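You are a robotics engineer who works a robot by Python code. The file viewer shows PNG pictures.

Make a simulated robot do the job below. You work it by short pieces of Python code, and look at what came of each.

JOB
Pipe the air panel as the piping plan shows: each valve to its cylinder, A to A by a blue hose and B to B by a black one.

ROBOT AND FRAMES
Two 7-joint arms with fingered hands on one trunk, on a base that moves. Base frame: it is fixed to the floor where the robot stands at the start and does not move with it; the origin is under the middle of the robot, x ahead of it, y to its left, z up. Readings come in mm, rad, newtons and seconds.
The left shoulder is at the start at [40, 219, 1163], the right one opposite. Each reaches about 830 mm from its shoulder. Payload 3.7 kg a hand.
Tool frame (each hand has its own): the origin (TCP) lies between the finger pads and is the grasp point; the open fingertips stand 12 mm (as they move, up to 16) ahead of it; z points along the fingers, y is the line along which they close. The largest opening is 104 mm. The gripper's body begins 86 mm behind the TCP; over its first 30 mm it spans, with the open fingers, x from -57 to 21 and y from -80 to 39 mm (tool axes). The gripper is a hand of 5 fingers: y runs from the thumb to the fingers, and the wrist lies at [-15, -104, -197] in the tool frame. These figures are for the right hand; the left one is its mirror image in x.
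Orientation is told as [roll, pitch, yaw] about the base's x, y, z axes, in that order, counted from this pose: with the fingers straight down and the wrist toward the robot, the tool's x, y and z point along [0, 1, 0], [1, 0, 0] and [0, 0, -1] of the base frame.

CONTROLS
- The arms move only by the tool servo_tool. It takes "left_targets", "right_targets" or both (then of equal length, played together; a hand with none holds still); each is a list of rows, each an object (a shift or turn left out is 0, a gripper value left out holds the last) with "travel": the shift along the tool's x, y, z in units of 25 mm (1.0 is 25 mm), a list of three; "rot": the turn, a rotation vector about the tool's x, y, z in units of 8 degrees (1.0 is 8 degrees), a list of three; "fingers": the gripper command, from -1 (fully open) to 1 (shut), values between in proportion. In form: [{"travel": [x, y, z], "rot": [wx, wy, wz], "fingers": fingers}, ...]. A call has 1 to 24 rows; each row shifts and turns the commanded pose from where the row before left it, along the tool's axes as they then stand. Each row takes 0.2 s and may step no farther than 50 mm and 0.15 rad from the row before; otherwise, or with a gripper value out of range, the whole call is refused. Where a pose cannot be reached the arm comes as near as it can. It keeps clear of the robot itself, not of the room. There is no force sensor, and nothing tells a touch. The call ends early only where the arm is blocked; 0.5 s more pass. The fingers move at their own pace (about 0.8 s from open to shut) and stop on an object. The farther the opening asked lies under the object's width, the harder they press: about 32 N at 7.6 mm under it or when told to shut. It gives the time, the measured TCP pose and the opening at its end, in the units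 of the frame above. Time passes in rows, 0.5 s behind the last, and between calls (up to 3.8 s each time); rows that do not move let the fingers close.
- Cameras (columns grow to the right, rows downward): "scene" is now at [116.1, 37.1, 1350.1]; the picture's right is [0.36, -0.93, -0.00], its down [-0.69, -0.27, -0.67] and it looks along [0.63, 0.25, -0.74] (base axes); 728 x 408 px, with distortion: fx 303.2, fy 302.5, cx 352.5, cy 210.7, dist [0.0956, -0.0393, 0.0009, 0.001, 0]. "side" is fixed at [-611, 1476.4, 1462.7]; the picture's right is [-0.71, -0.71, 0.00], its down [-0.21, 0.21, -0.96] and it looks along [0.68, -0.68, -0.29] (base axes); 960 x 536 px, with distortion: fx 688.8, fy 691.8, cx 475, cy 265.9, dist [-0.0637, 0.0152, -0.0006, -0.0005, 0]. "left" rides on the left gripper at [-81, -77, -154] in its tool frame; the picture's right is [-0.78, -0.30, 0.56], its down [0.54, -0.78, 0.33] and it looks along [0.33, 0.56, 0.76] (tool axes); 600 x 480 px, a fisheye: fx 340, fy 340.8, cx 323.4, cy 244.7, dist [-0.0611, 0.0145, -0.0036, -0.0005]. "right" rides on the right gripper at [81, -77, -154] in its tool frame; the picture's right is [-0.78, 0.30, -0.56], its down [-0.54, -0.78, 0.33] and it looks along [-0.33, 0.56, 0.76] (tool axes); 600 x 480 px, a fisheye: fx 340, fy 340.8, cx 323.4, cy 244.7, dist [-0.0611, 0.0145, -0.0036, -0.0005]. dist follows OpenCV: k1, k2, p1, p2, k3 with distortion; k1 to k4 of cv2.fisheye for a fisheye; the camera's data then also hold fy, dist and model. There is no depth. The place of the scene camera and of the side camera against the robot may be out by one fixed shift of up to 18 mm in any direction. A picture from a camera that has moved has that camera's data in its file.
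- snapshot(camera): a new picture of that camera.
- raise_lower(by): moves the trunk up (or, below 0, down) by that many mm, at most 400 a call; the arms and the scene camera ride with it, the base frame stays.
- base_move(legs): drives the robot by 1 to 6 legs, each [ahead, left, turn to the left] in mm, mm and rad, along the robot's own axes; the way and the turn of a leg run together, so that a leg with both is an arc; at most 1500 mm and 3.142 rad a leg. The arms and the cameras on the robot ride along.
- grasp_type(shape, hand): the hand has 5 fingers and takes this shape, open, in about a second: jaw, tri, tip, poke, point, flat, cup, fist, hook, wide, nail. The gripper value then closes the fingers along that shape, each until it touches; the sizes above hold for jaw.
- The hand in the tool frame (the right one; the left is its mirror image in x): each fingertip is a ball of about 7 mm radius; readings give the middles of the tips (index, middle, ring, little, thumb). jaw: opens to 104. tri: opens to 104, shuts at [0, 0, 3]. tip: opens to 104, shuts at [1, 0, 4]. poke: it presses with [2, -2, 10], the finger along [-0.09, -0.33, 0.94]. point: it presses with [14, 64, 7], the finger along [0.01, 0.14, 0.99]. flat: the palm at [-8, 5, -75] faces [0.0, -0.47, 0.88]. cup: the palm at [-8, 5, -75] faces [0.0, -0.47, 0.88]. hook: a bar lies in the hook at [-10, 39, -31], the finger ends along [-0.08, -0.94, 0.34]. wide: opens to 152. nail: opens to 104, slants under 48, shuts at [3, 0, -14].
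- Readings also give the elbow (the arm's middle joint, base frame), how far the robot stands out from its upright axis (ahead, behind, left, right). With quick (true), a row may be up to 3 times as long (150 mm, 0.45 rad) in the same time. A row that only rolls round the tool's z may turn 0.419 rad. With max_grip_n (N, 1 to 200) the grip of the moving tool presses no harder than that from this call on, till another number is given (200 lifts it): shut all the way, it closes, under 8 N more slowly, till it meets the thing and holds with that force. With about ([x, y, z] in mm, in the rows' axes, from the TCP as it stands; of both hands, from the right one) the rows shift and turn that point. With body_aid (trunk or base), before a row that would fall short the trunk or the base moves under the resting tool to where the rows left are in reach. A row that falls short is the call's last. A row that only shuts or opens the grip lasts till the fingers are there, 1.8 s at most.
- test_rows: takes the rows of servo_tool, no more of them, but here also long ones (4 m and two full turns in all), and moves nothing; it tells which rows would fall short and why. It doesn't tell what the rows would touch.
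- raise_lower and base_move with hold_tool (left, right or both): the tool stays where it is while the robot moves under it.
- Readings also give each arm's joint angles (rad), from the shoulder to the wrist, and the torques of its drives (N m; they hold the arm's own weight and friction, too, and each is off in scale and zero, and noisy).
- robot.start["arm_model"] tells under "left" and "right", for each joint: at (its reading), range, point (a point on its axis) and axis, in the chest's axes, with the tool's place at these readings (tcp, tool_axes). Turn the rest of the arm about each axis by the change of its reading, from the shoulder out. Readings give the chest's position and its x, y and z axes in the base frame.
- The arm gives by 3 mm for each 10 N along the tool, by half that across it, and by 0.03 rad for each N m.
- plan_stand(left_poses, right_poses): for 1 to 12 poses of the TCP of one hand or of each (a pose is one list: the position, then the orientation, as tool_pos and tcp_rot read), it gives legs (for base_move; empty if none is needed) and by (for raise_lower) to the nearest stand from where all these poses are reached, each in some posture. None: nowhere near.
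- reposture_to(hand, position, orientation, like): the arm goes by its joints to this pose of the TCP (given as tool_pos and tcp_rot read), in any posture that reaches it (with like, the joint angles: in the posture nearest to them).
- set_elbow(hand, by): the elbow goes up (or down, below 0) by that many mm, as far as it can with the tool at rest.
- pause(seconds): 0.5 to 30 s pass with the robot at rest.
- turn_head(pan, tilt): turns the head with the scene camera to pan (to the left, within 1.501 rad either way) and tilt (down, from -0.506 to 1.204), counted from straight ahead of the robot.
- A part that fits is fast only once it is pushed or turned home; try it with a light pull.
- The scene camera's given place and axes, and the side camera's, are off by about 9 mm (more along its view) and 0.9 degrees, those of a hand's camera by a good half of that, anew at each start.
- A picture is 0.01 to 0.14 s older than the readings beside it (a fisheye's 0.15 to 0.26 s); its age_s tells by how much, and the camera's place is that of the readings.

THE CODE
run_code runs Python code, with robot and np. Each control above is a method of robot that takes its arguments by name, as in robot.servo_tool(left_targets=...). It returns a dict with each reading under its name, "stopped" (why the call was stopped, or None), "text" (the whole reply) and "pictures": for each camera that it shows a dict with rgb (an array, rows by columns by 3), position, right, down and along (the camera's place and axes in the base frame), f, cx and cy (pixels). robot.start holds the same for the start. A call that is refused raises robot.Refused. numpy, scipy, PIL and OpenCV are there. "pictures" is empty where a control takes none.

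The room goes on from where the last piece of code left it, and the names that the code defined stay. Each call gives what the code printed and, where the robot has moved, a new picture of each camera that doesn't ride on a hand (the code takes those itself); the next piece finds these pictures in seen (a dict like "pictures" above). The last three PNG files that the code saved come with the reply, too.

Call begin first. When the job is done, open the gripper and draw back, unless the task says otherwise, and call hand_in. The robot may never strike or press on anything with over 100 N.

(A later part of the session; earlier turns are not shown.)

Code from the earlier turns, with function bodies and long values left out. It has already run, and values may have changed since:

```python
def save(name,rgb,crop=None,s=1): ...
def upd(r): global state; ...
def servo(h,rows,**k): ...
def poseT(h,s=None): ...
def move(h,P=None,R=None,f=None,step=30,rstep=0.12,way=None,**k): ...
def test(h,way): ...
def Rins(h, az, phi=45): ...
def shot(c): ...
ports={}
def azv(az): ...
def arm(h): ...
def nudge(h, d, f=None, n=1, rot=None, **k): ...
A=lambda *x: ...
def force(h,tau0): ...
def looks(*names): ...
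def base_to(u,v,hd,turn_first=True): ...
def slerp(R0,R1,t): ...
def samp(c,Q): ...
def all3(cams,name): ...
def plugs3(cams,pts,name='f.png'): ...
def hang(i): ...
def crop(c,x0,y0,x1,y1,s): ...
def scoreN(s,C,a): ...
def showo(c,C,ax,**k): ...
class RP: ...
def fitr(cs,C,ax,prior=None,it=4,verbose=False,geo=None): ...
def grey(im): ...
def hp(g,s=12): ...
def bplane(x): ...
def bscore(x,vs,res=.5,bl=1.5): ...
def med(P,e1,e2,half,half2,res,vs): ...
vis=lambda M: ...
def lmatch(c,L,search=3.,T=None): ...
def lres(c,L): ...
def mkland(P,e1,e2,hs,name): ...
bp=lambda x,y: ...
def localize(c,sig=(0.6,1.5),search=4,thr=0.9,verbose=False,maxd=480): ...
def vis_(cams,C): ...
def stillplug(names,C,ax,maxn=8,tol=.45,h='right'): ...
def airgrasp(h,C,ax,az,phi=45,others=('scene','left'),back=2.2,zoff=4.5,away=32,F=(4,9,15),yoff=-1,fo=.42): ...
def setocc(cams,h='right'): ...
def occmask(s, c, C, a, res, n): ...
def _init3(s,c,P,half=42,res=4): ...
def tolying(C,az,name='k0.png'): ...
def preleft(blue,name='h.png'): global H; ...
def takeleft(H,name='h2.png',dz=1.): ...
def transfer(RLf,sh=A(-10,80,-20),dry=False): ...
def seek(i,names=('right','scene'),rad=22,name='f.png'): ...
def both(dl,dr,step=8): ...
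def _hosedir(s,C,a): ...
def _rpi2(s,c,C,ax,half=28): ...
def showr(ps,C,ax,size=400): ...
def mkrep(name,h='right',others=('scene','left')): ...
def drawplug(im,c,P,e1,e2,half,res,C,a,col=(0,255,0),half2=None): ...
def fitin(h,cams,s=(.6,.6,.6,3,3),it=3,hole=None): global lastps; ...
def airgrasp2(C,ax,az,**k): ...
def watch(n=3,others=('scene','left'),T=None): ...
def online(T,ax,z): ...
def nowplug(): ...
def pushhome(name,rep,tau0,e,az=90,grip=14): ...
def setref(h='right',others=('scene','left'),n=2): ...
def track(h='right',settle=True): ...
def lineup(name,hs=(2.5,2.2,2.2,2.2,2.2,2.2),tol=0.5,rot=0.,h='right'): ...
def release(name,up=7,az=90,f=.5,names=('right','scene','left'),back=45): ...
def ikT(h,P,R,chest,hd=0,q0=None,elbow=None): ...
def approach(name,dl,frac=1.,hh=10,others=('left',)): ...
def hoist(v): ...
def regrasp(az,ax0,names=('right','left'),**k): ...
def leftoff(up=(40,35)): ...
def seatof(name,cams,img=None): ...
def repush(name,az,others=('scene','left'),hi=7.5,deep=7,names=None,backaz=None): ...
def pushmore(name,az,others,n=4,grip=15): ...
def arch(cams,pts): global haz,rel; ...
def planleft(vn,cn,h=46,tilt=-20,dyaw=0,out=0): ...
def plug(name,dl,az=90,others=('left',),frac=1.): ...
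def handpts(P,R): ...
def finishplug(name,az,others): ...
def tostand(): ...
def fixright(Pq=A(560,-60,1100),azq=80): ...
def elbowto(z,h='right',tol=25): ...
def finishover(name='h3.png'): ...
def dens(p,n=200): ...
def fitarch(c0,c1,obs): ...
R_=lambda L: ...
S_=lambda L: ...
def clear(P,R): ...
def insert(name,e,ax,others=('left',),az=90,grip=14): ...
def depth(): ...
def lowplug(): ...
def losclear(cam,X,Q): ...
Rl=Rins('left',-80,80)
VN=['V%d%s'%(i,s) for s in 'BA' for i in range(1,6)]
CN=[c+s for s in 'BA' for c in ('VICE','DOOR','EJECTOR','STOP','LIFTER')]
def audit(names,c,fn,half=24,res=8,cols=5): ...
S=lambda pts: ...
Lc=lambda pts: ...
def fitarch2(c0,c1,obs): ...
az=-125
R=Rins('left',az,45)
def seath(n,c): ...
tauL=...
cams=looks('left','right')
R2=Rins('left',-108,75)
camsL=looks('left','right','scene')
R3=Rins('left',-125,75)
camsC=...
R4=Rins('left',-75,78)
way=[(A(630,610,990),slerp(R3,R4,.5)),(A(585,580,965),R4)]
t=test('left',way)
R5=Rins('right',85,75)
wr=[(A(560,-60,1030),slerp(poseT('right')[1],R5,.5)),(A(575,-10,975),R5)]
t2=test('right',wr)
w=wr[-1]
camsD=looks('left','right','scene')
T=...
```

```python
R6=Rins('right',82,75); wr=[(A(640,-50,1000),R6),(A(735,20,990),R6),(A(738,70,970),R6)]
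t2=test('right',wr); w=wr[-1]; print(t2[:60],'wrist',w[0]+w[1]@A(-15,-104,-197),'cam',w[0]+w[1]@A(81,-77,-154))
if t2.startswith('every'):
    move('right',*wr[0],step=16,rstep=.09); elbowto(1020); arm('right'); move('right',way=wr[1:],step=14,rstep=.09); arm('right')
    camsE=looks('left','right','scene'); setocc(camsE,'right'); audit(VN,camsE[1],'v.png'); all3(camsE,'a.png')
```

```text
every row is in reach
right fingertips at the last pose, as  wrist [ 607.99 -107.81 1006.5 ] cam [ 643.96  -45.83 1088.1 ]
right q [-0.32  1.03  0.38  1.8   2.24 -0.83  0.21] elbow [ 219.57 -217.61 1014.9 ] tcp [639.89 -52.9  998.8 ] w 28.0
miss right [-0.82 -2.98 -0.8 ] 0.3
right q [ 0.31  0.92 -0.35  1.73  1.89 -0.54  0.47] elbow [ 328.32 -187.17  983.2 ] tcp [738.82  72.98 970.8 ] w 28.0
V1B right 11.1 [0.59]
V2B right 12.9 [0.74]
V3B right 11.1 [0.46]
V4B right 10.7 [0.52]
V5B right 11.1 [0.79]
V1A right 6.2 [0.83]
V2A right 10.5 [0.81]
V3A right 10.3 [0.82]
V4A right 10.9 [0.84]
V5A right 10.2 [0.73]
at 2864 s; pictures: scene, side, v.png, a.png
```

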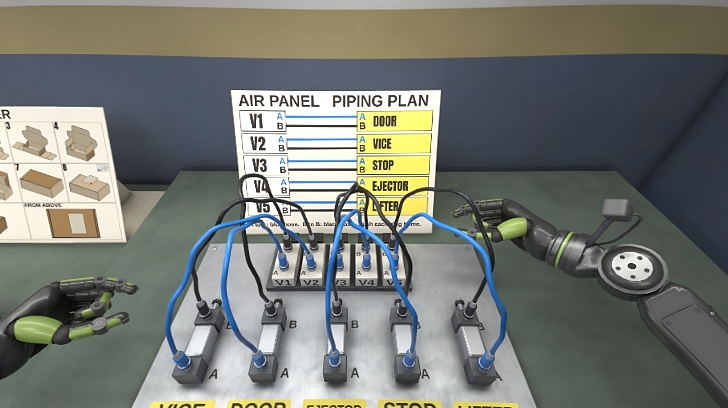

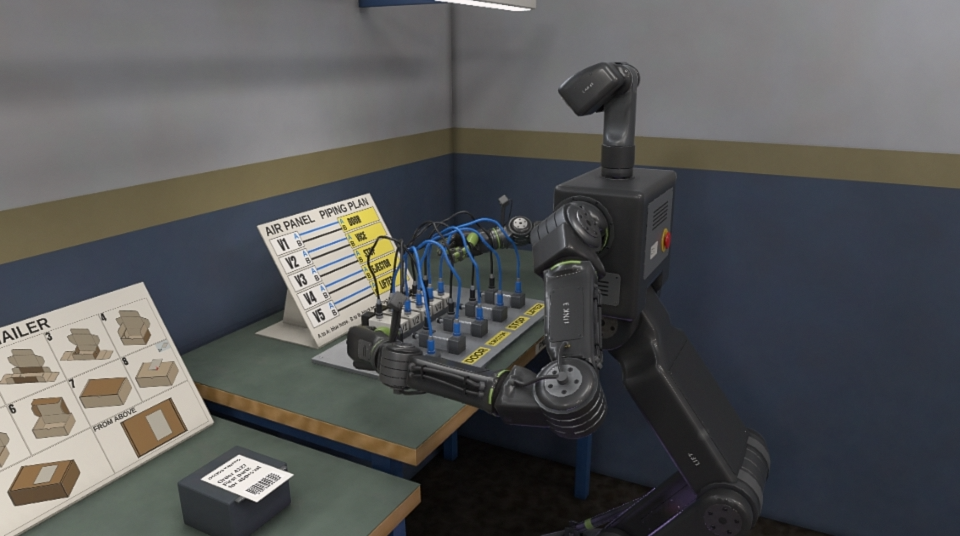

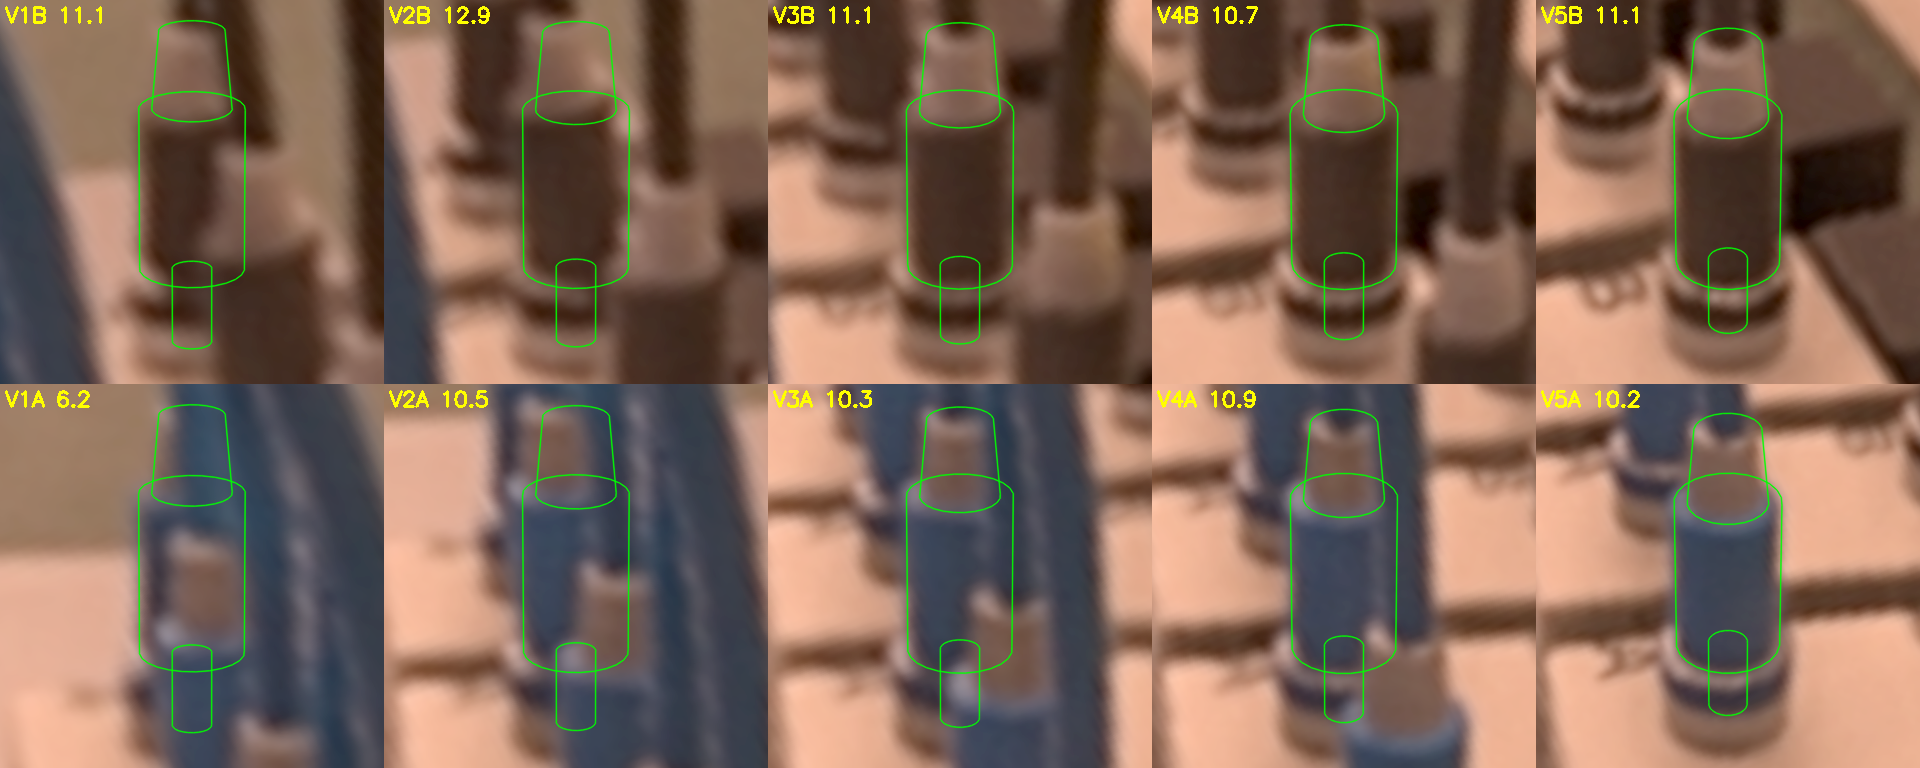

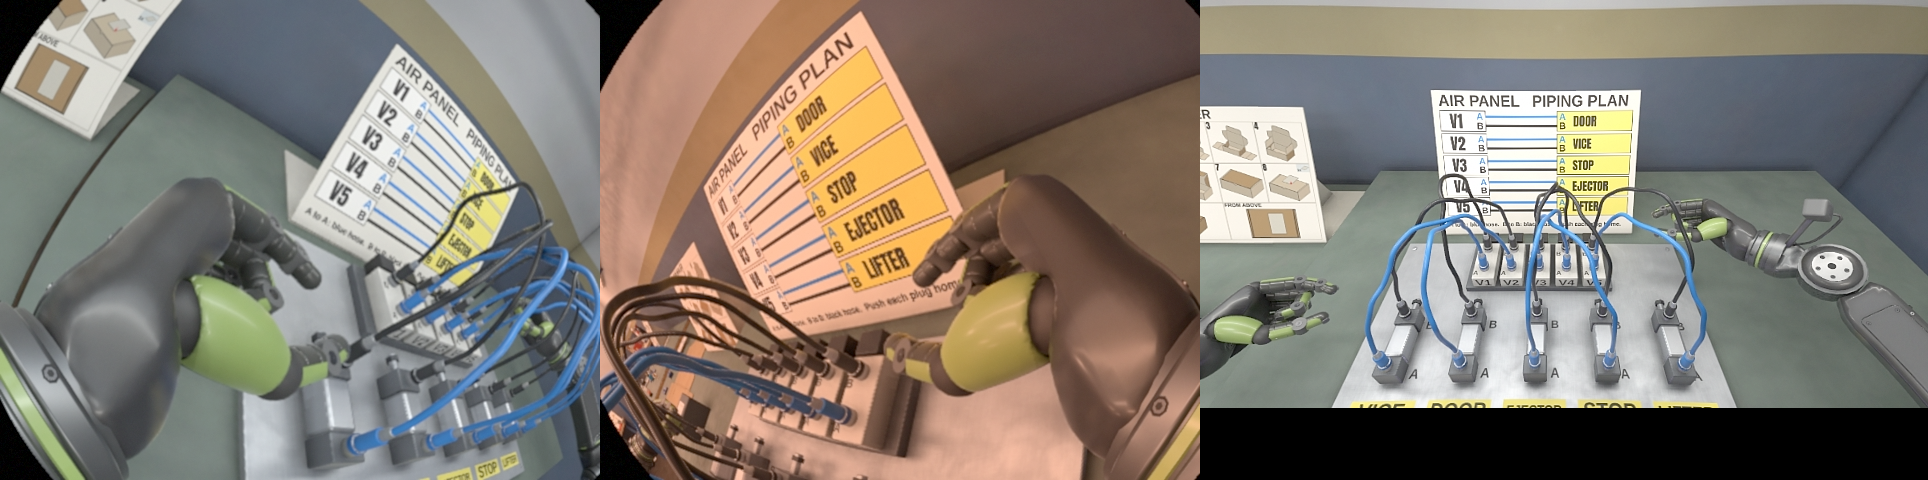

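```python
move('right',way=[(A(725,-30,1000),R6),(A(620,-90,1050),Rins('right',80,55))],step=18,rstep=.09); arm('right')
move('left',way=[(A(600,640,1000),R4),(A(620,660,1060),Rins('left',-75,55))],step=18,rstep=.09); arm('left')
servo('right',[{'fingers':-1},{},{},{}]); servo('left',[{'fingers':-1},{},{},{}])
base_to(70,280,0); upd(robot.pause(seconds=5)); arm('left'); arm('right')
c=shot('scene'); save('a.png',crop(c,170,70,530,370,4))
```

```text
right q [-0.53  1.16  0.8   1.94  1.93 -0.98  0.51] elbow [ 204.76 -238.7  1062.3 ] tcp [ 617.48  -88.92 1050.8 ] w 28.0
left q [-0.8   1.22  0.99  1.96  1.98 -0.85  0.55] elbow [ 190.89  802.56 1094.2 ] tcp [ 619.26  658.42 1061.  ] w 31.0
base (array([  74.19,  278.58, 1166.8 ]), np.float64(0.01426411987623099)) [478.0, 342.0, 586.0, 583.0]
left q [-0.8   1.22  1.    1.96  1.98 -0.85  0.54] elbow [  54.24  802.3  1097.1 ] tcp [ 486.89  658.1  1061.5 ] w 97.7
right q [-0.53  1.16  0.8   1.94  1.94 -0.98  0.5 ] elbow [  69.91 -236.16 1063.4 ] tcp [ 482.92  -90.23 1051.1 ] w 99.3
at 2889 s; pictures: scene, side, a.png
```

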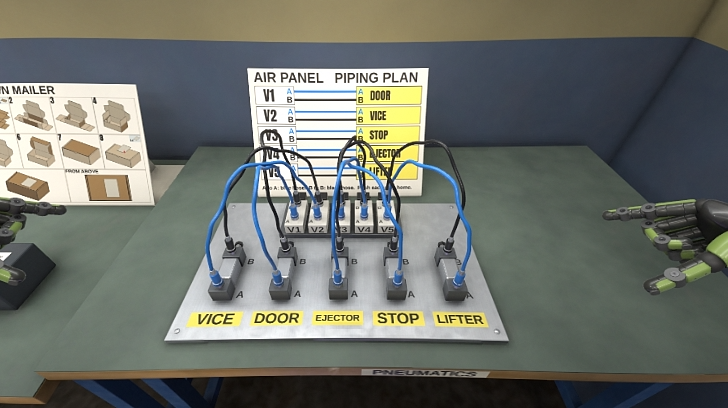

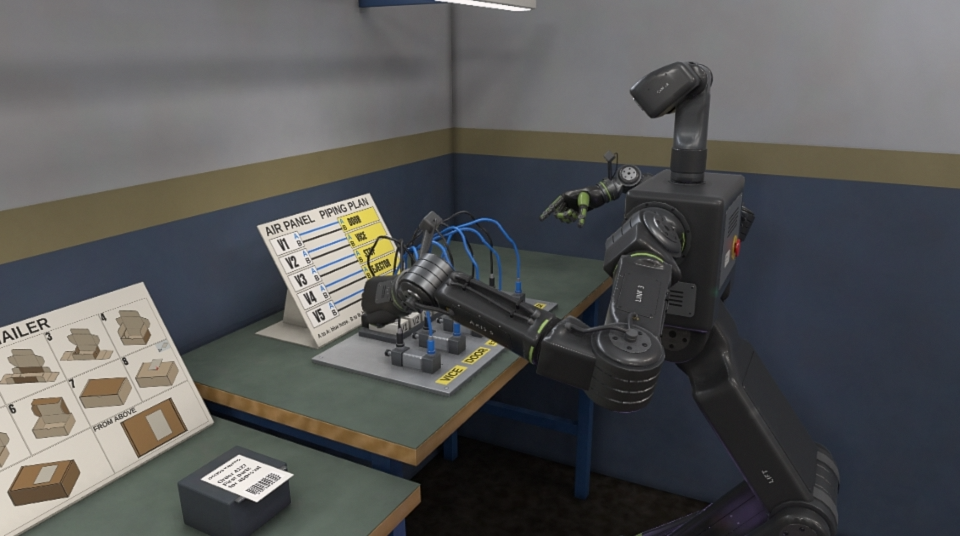

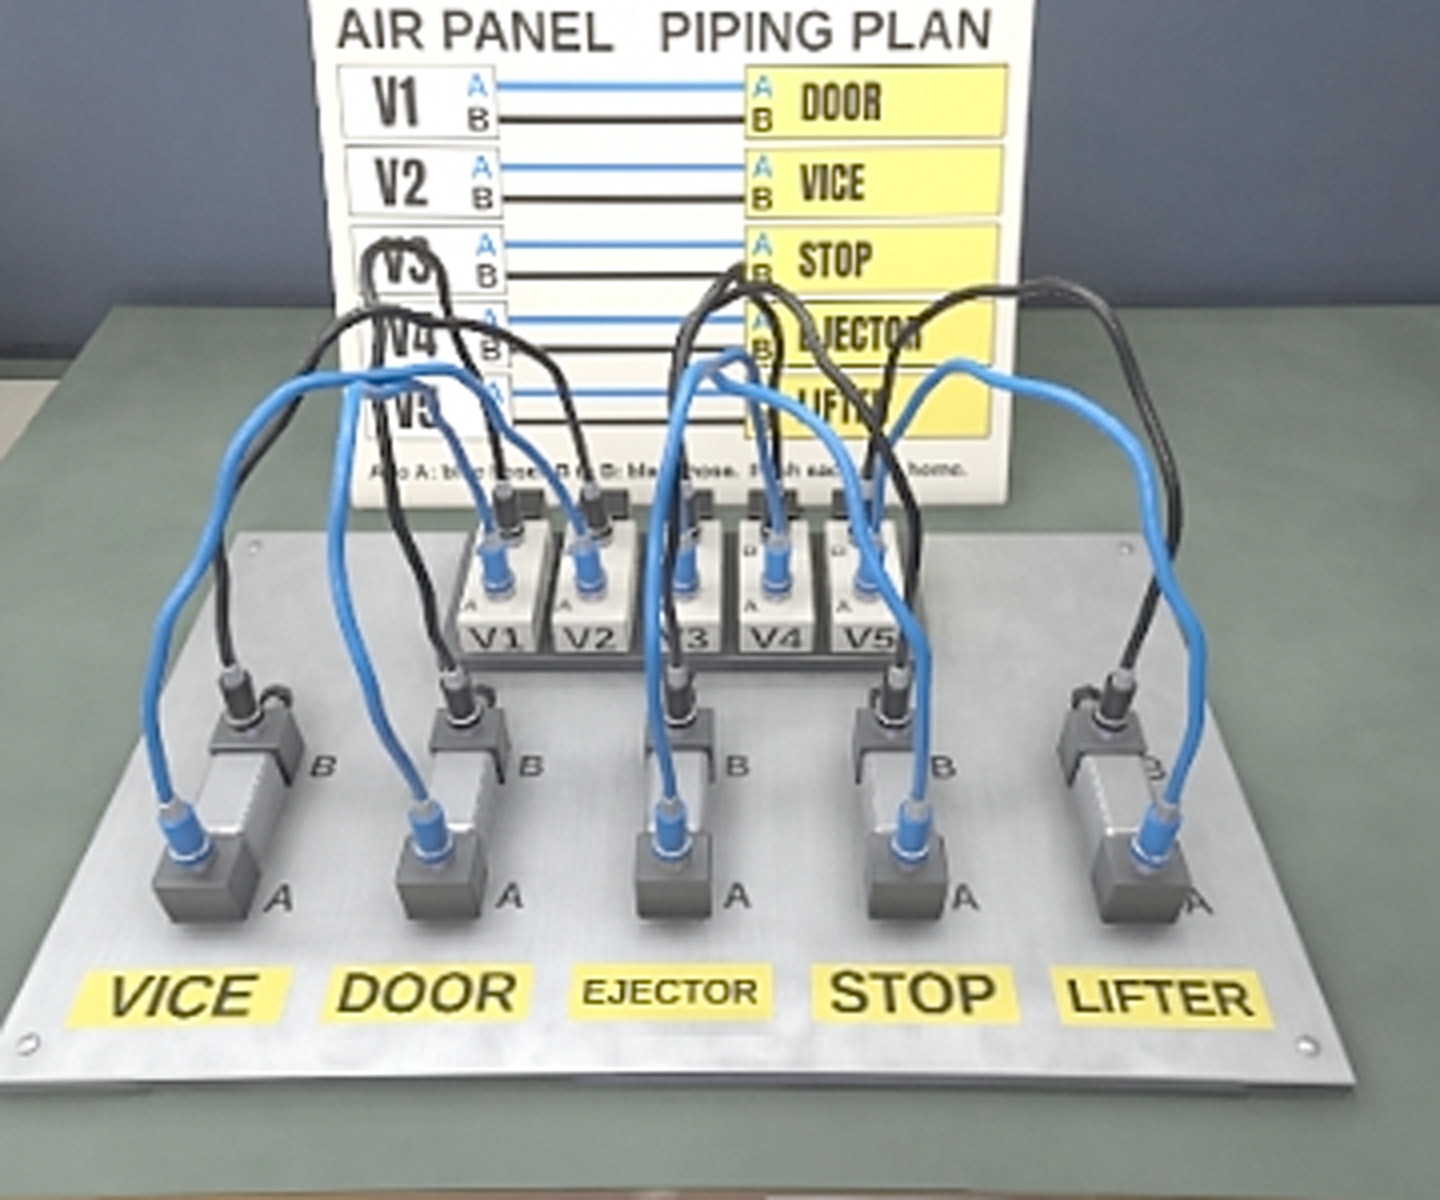

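Request:
hand_in()

```text
Handed in.
```

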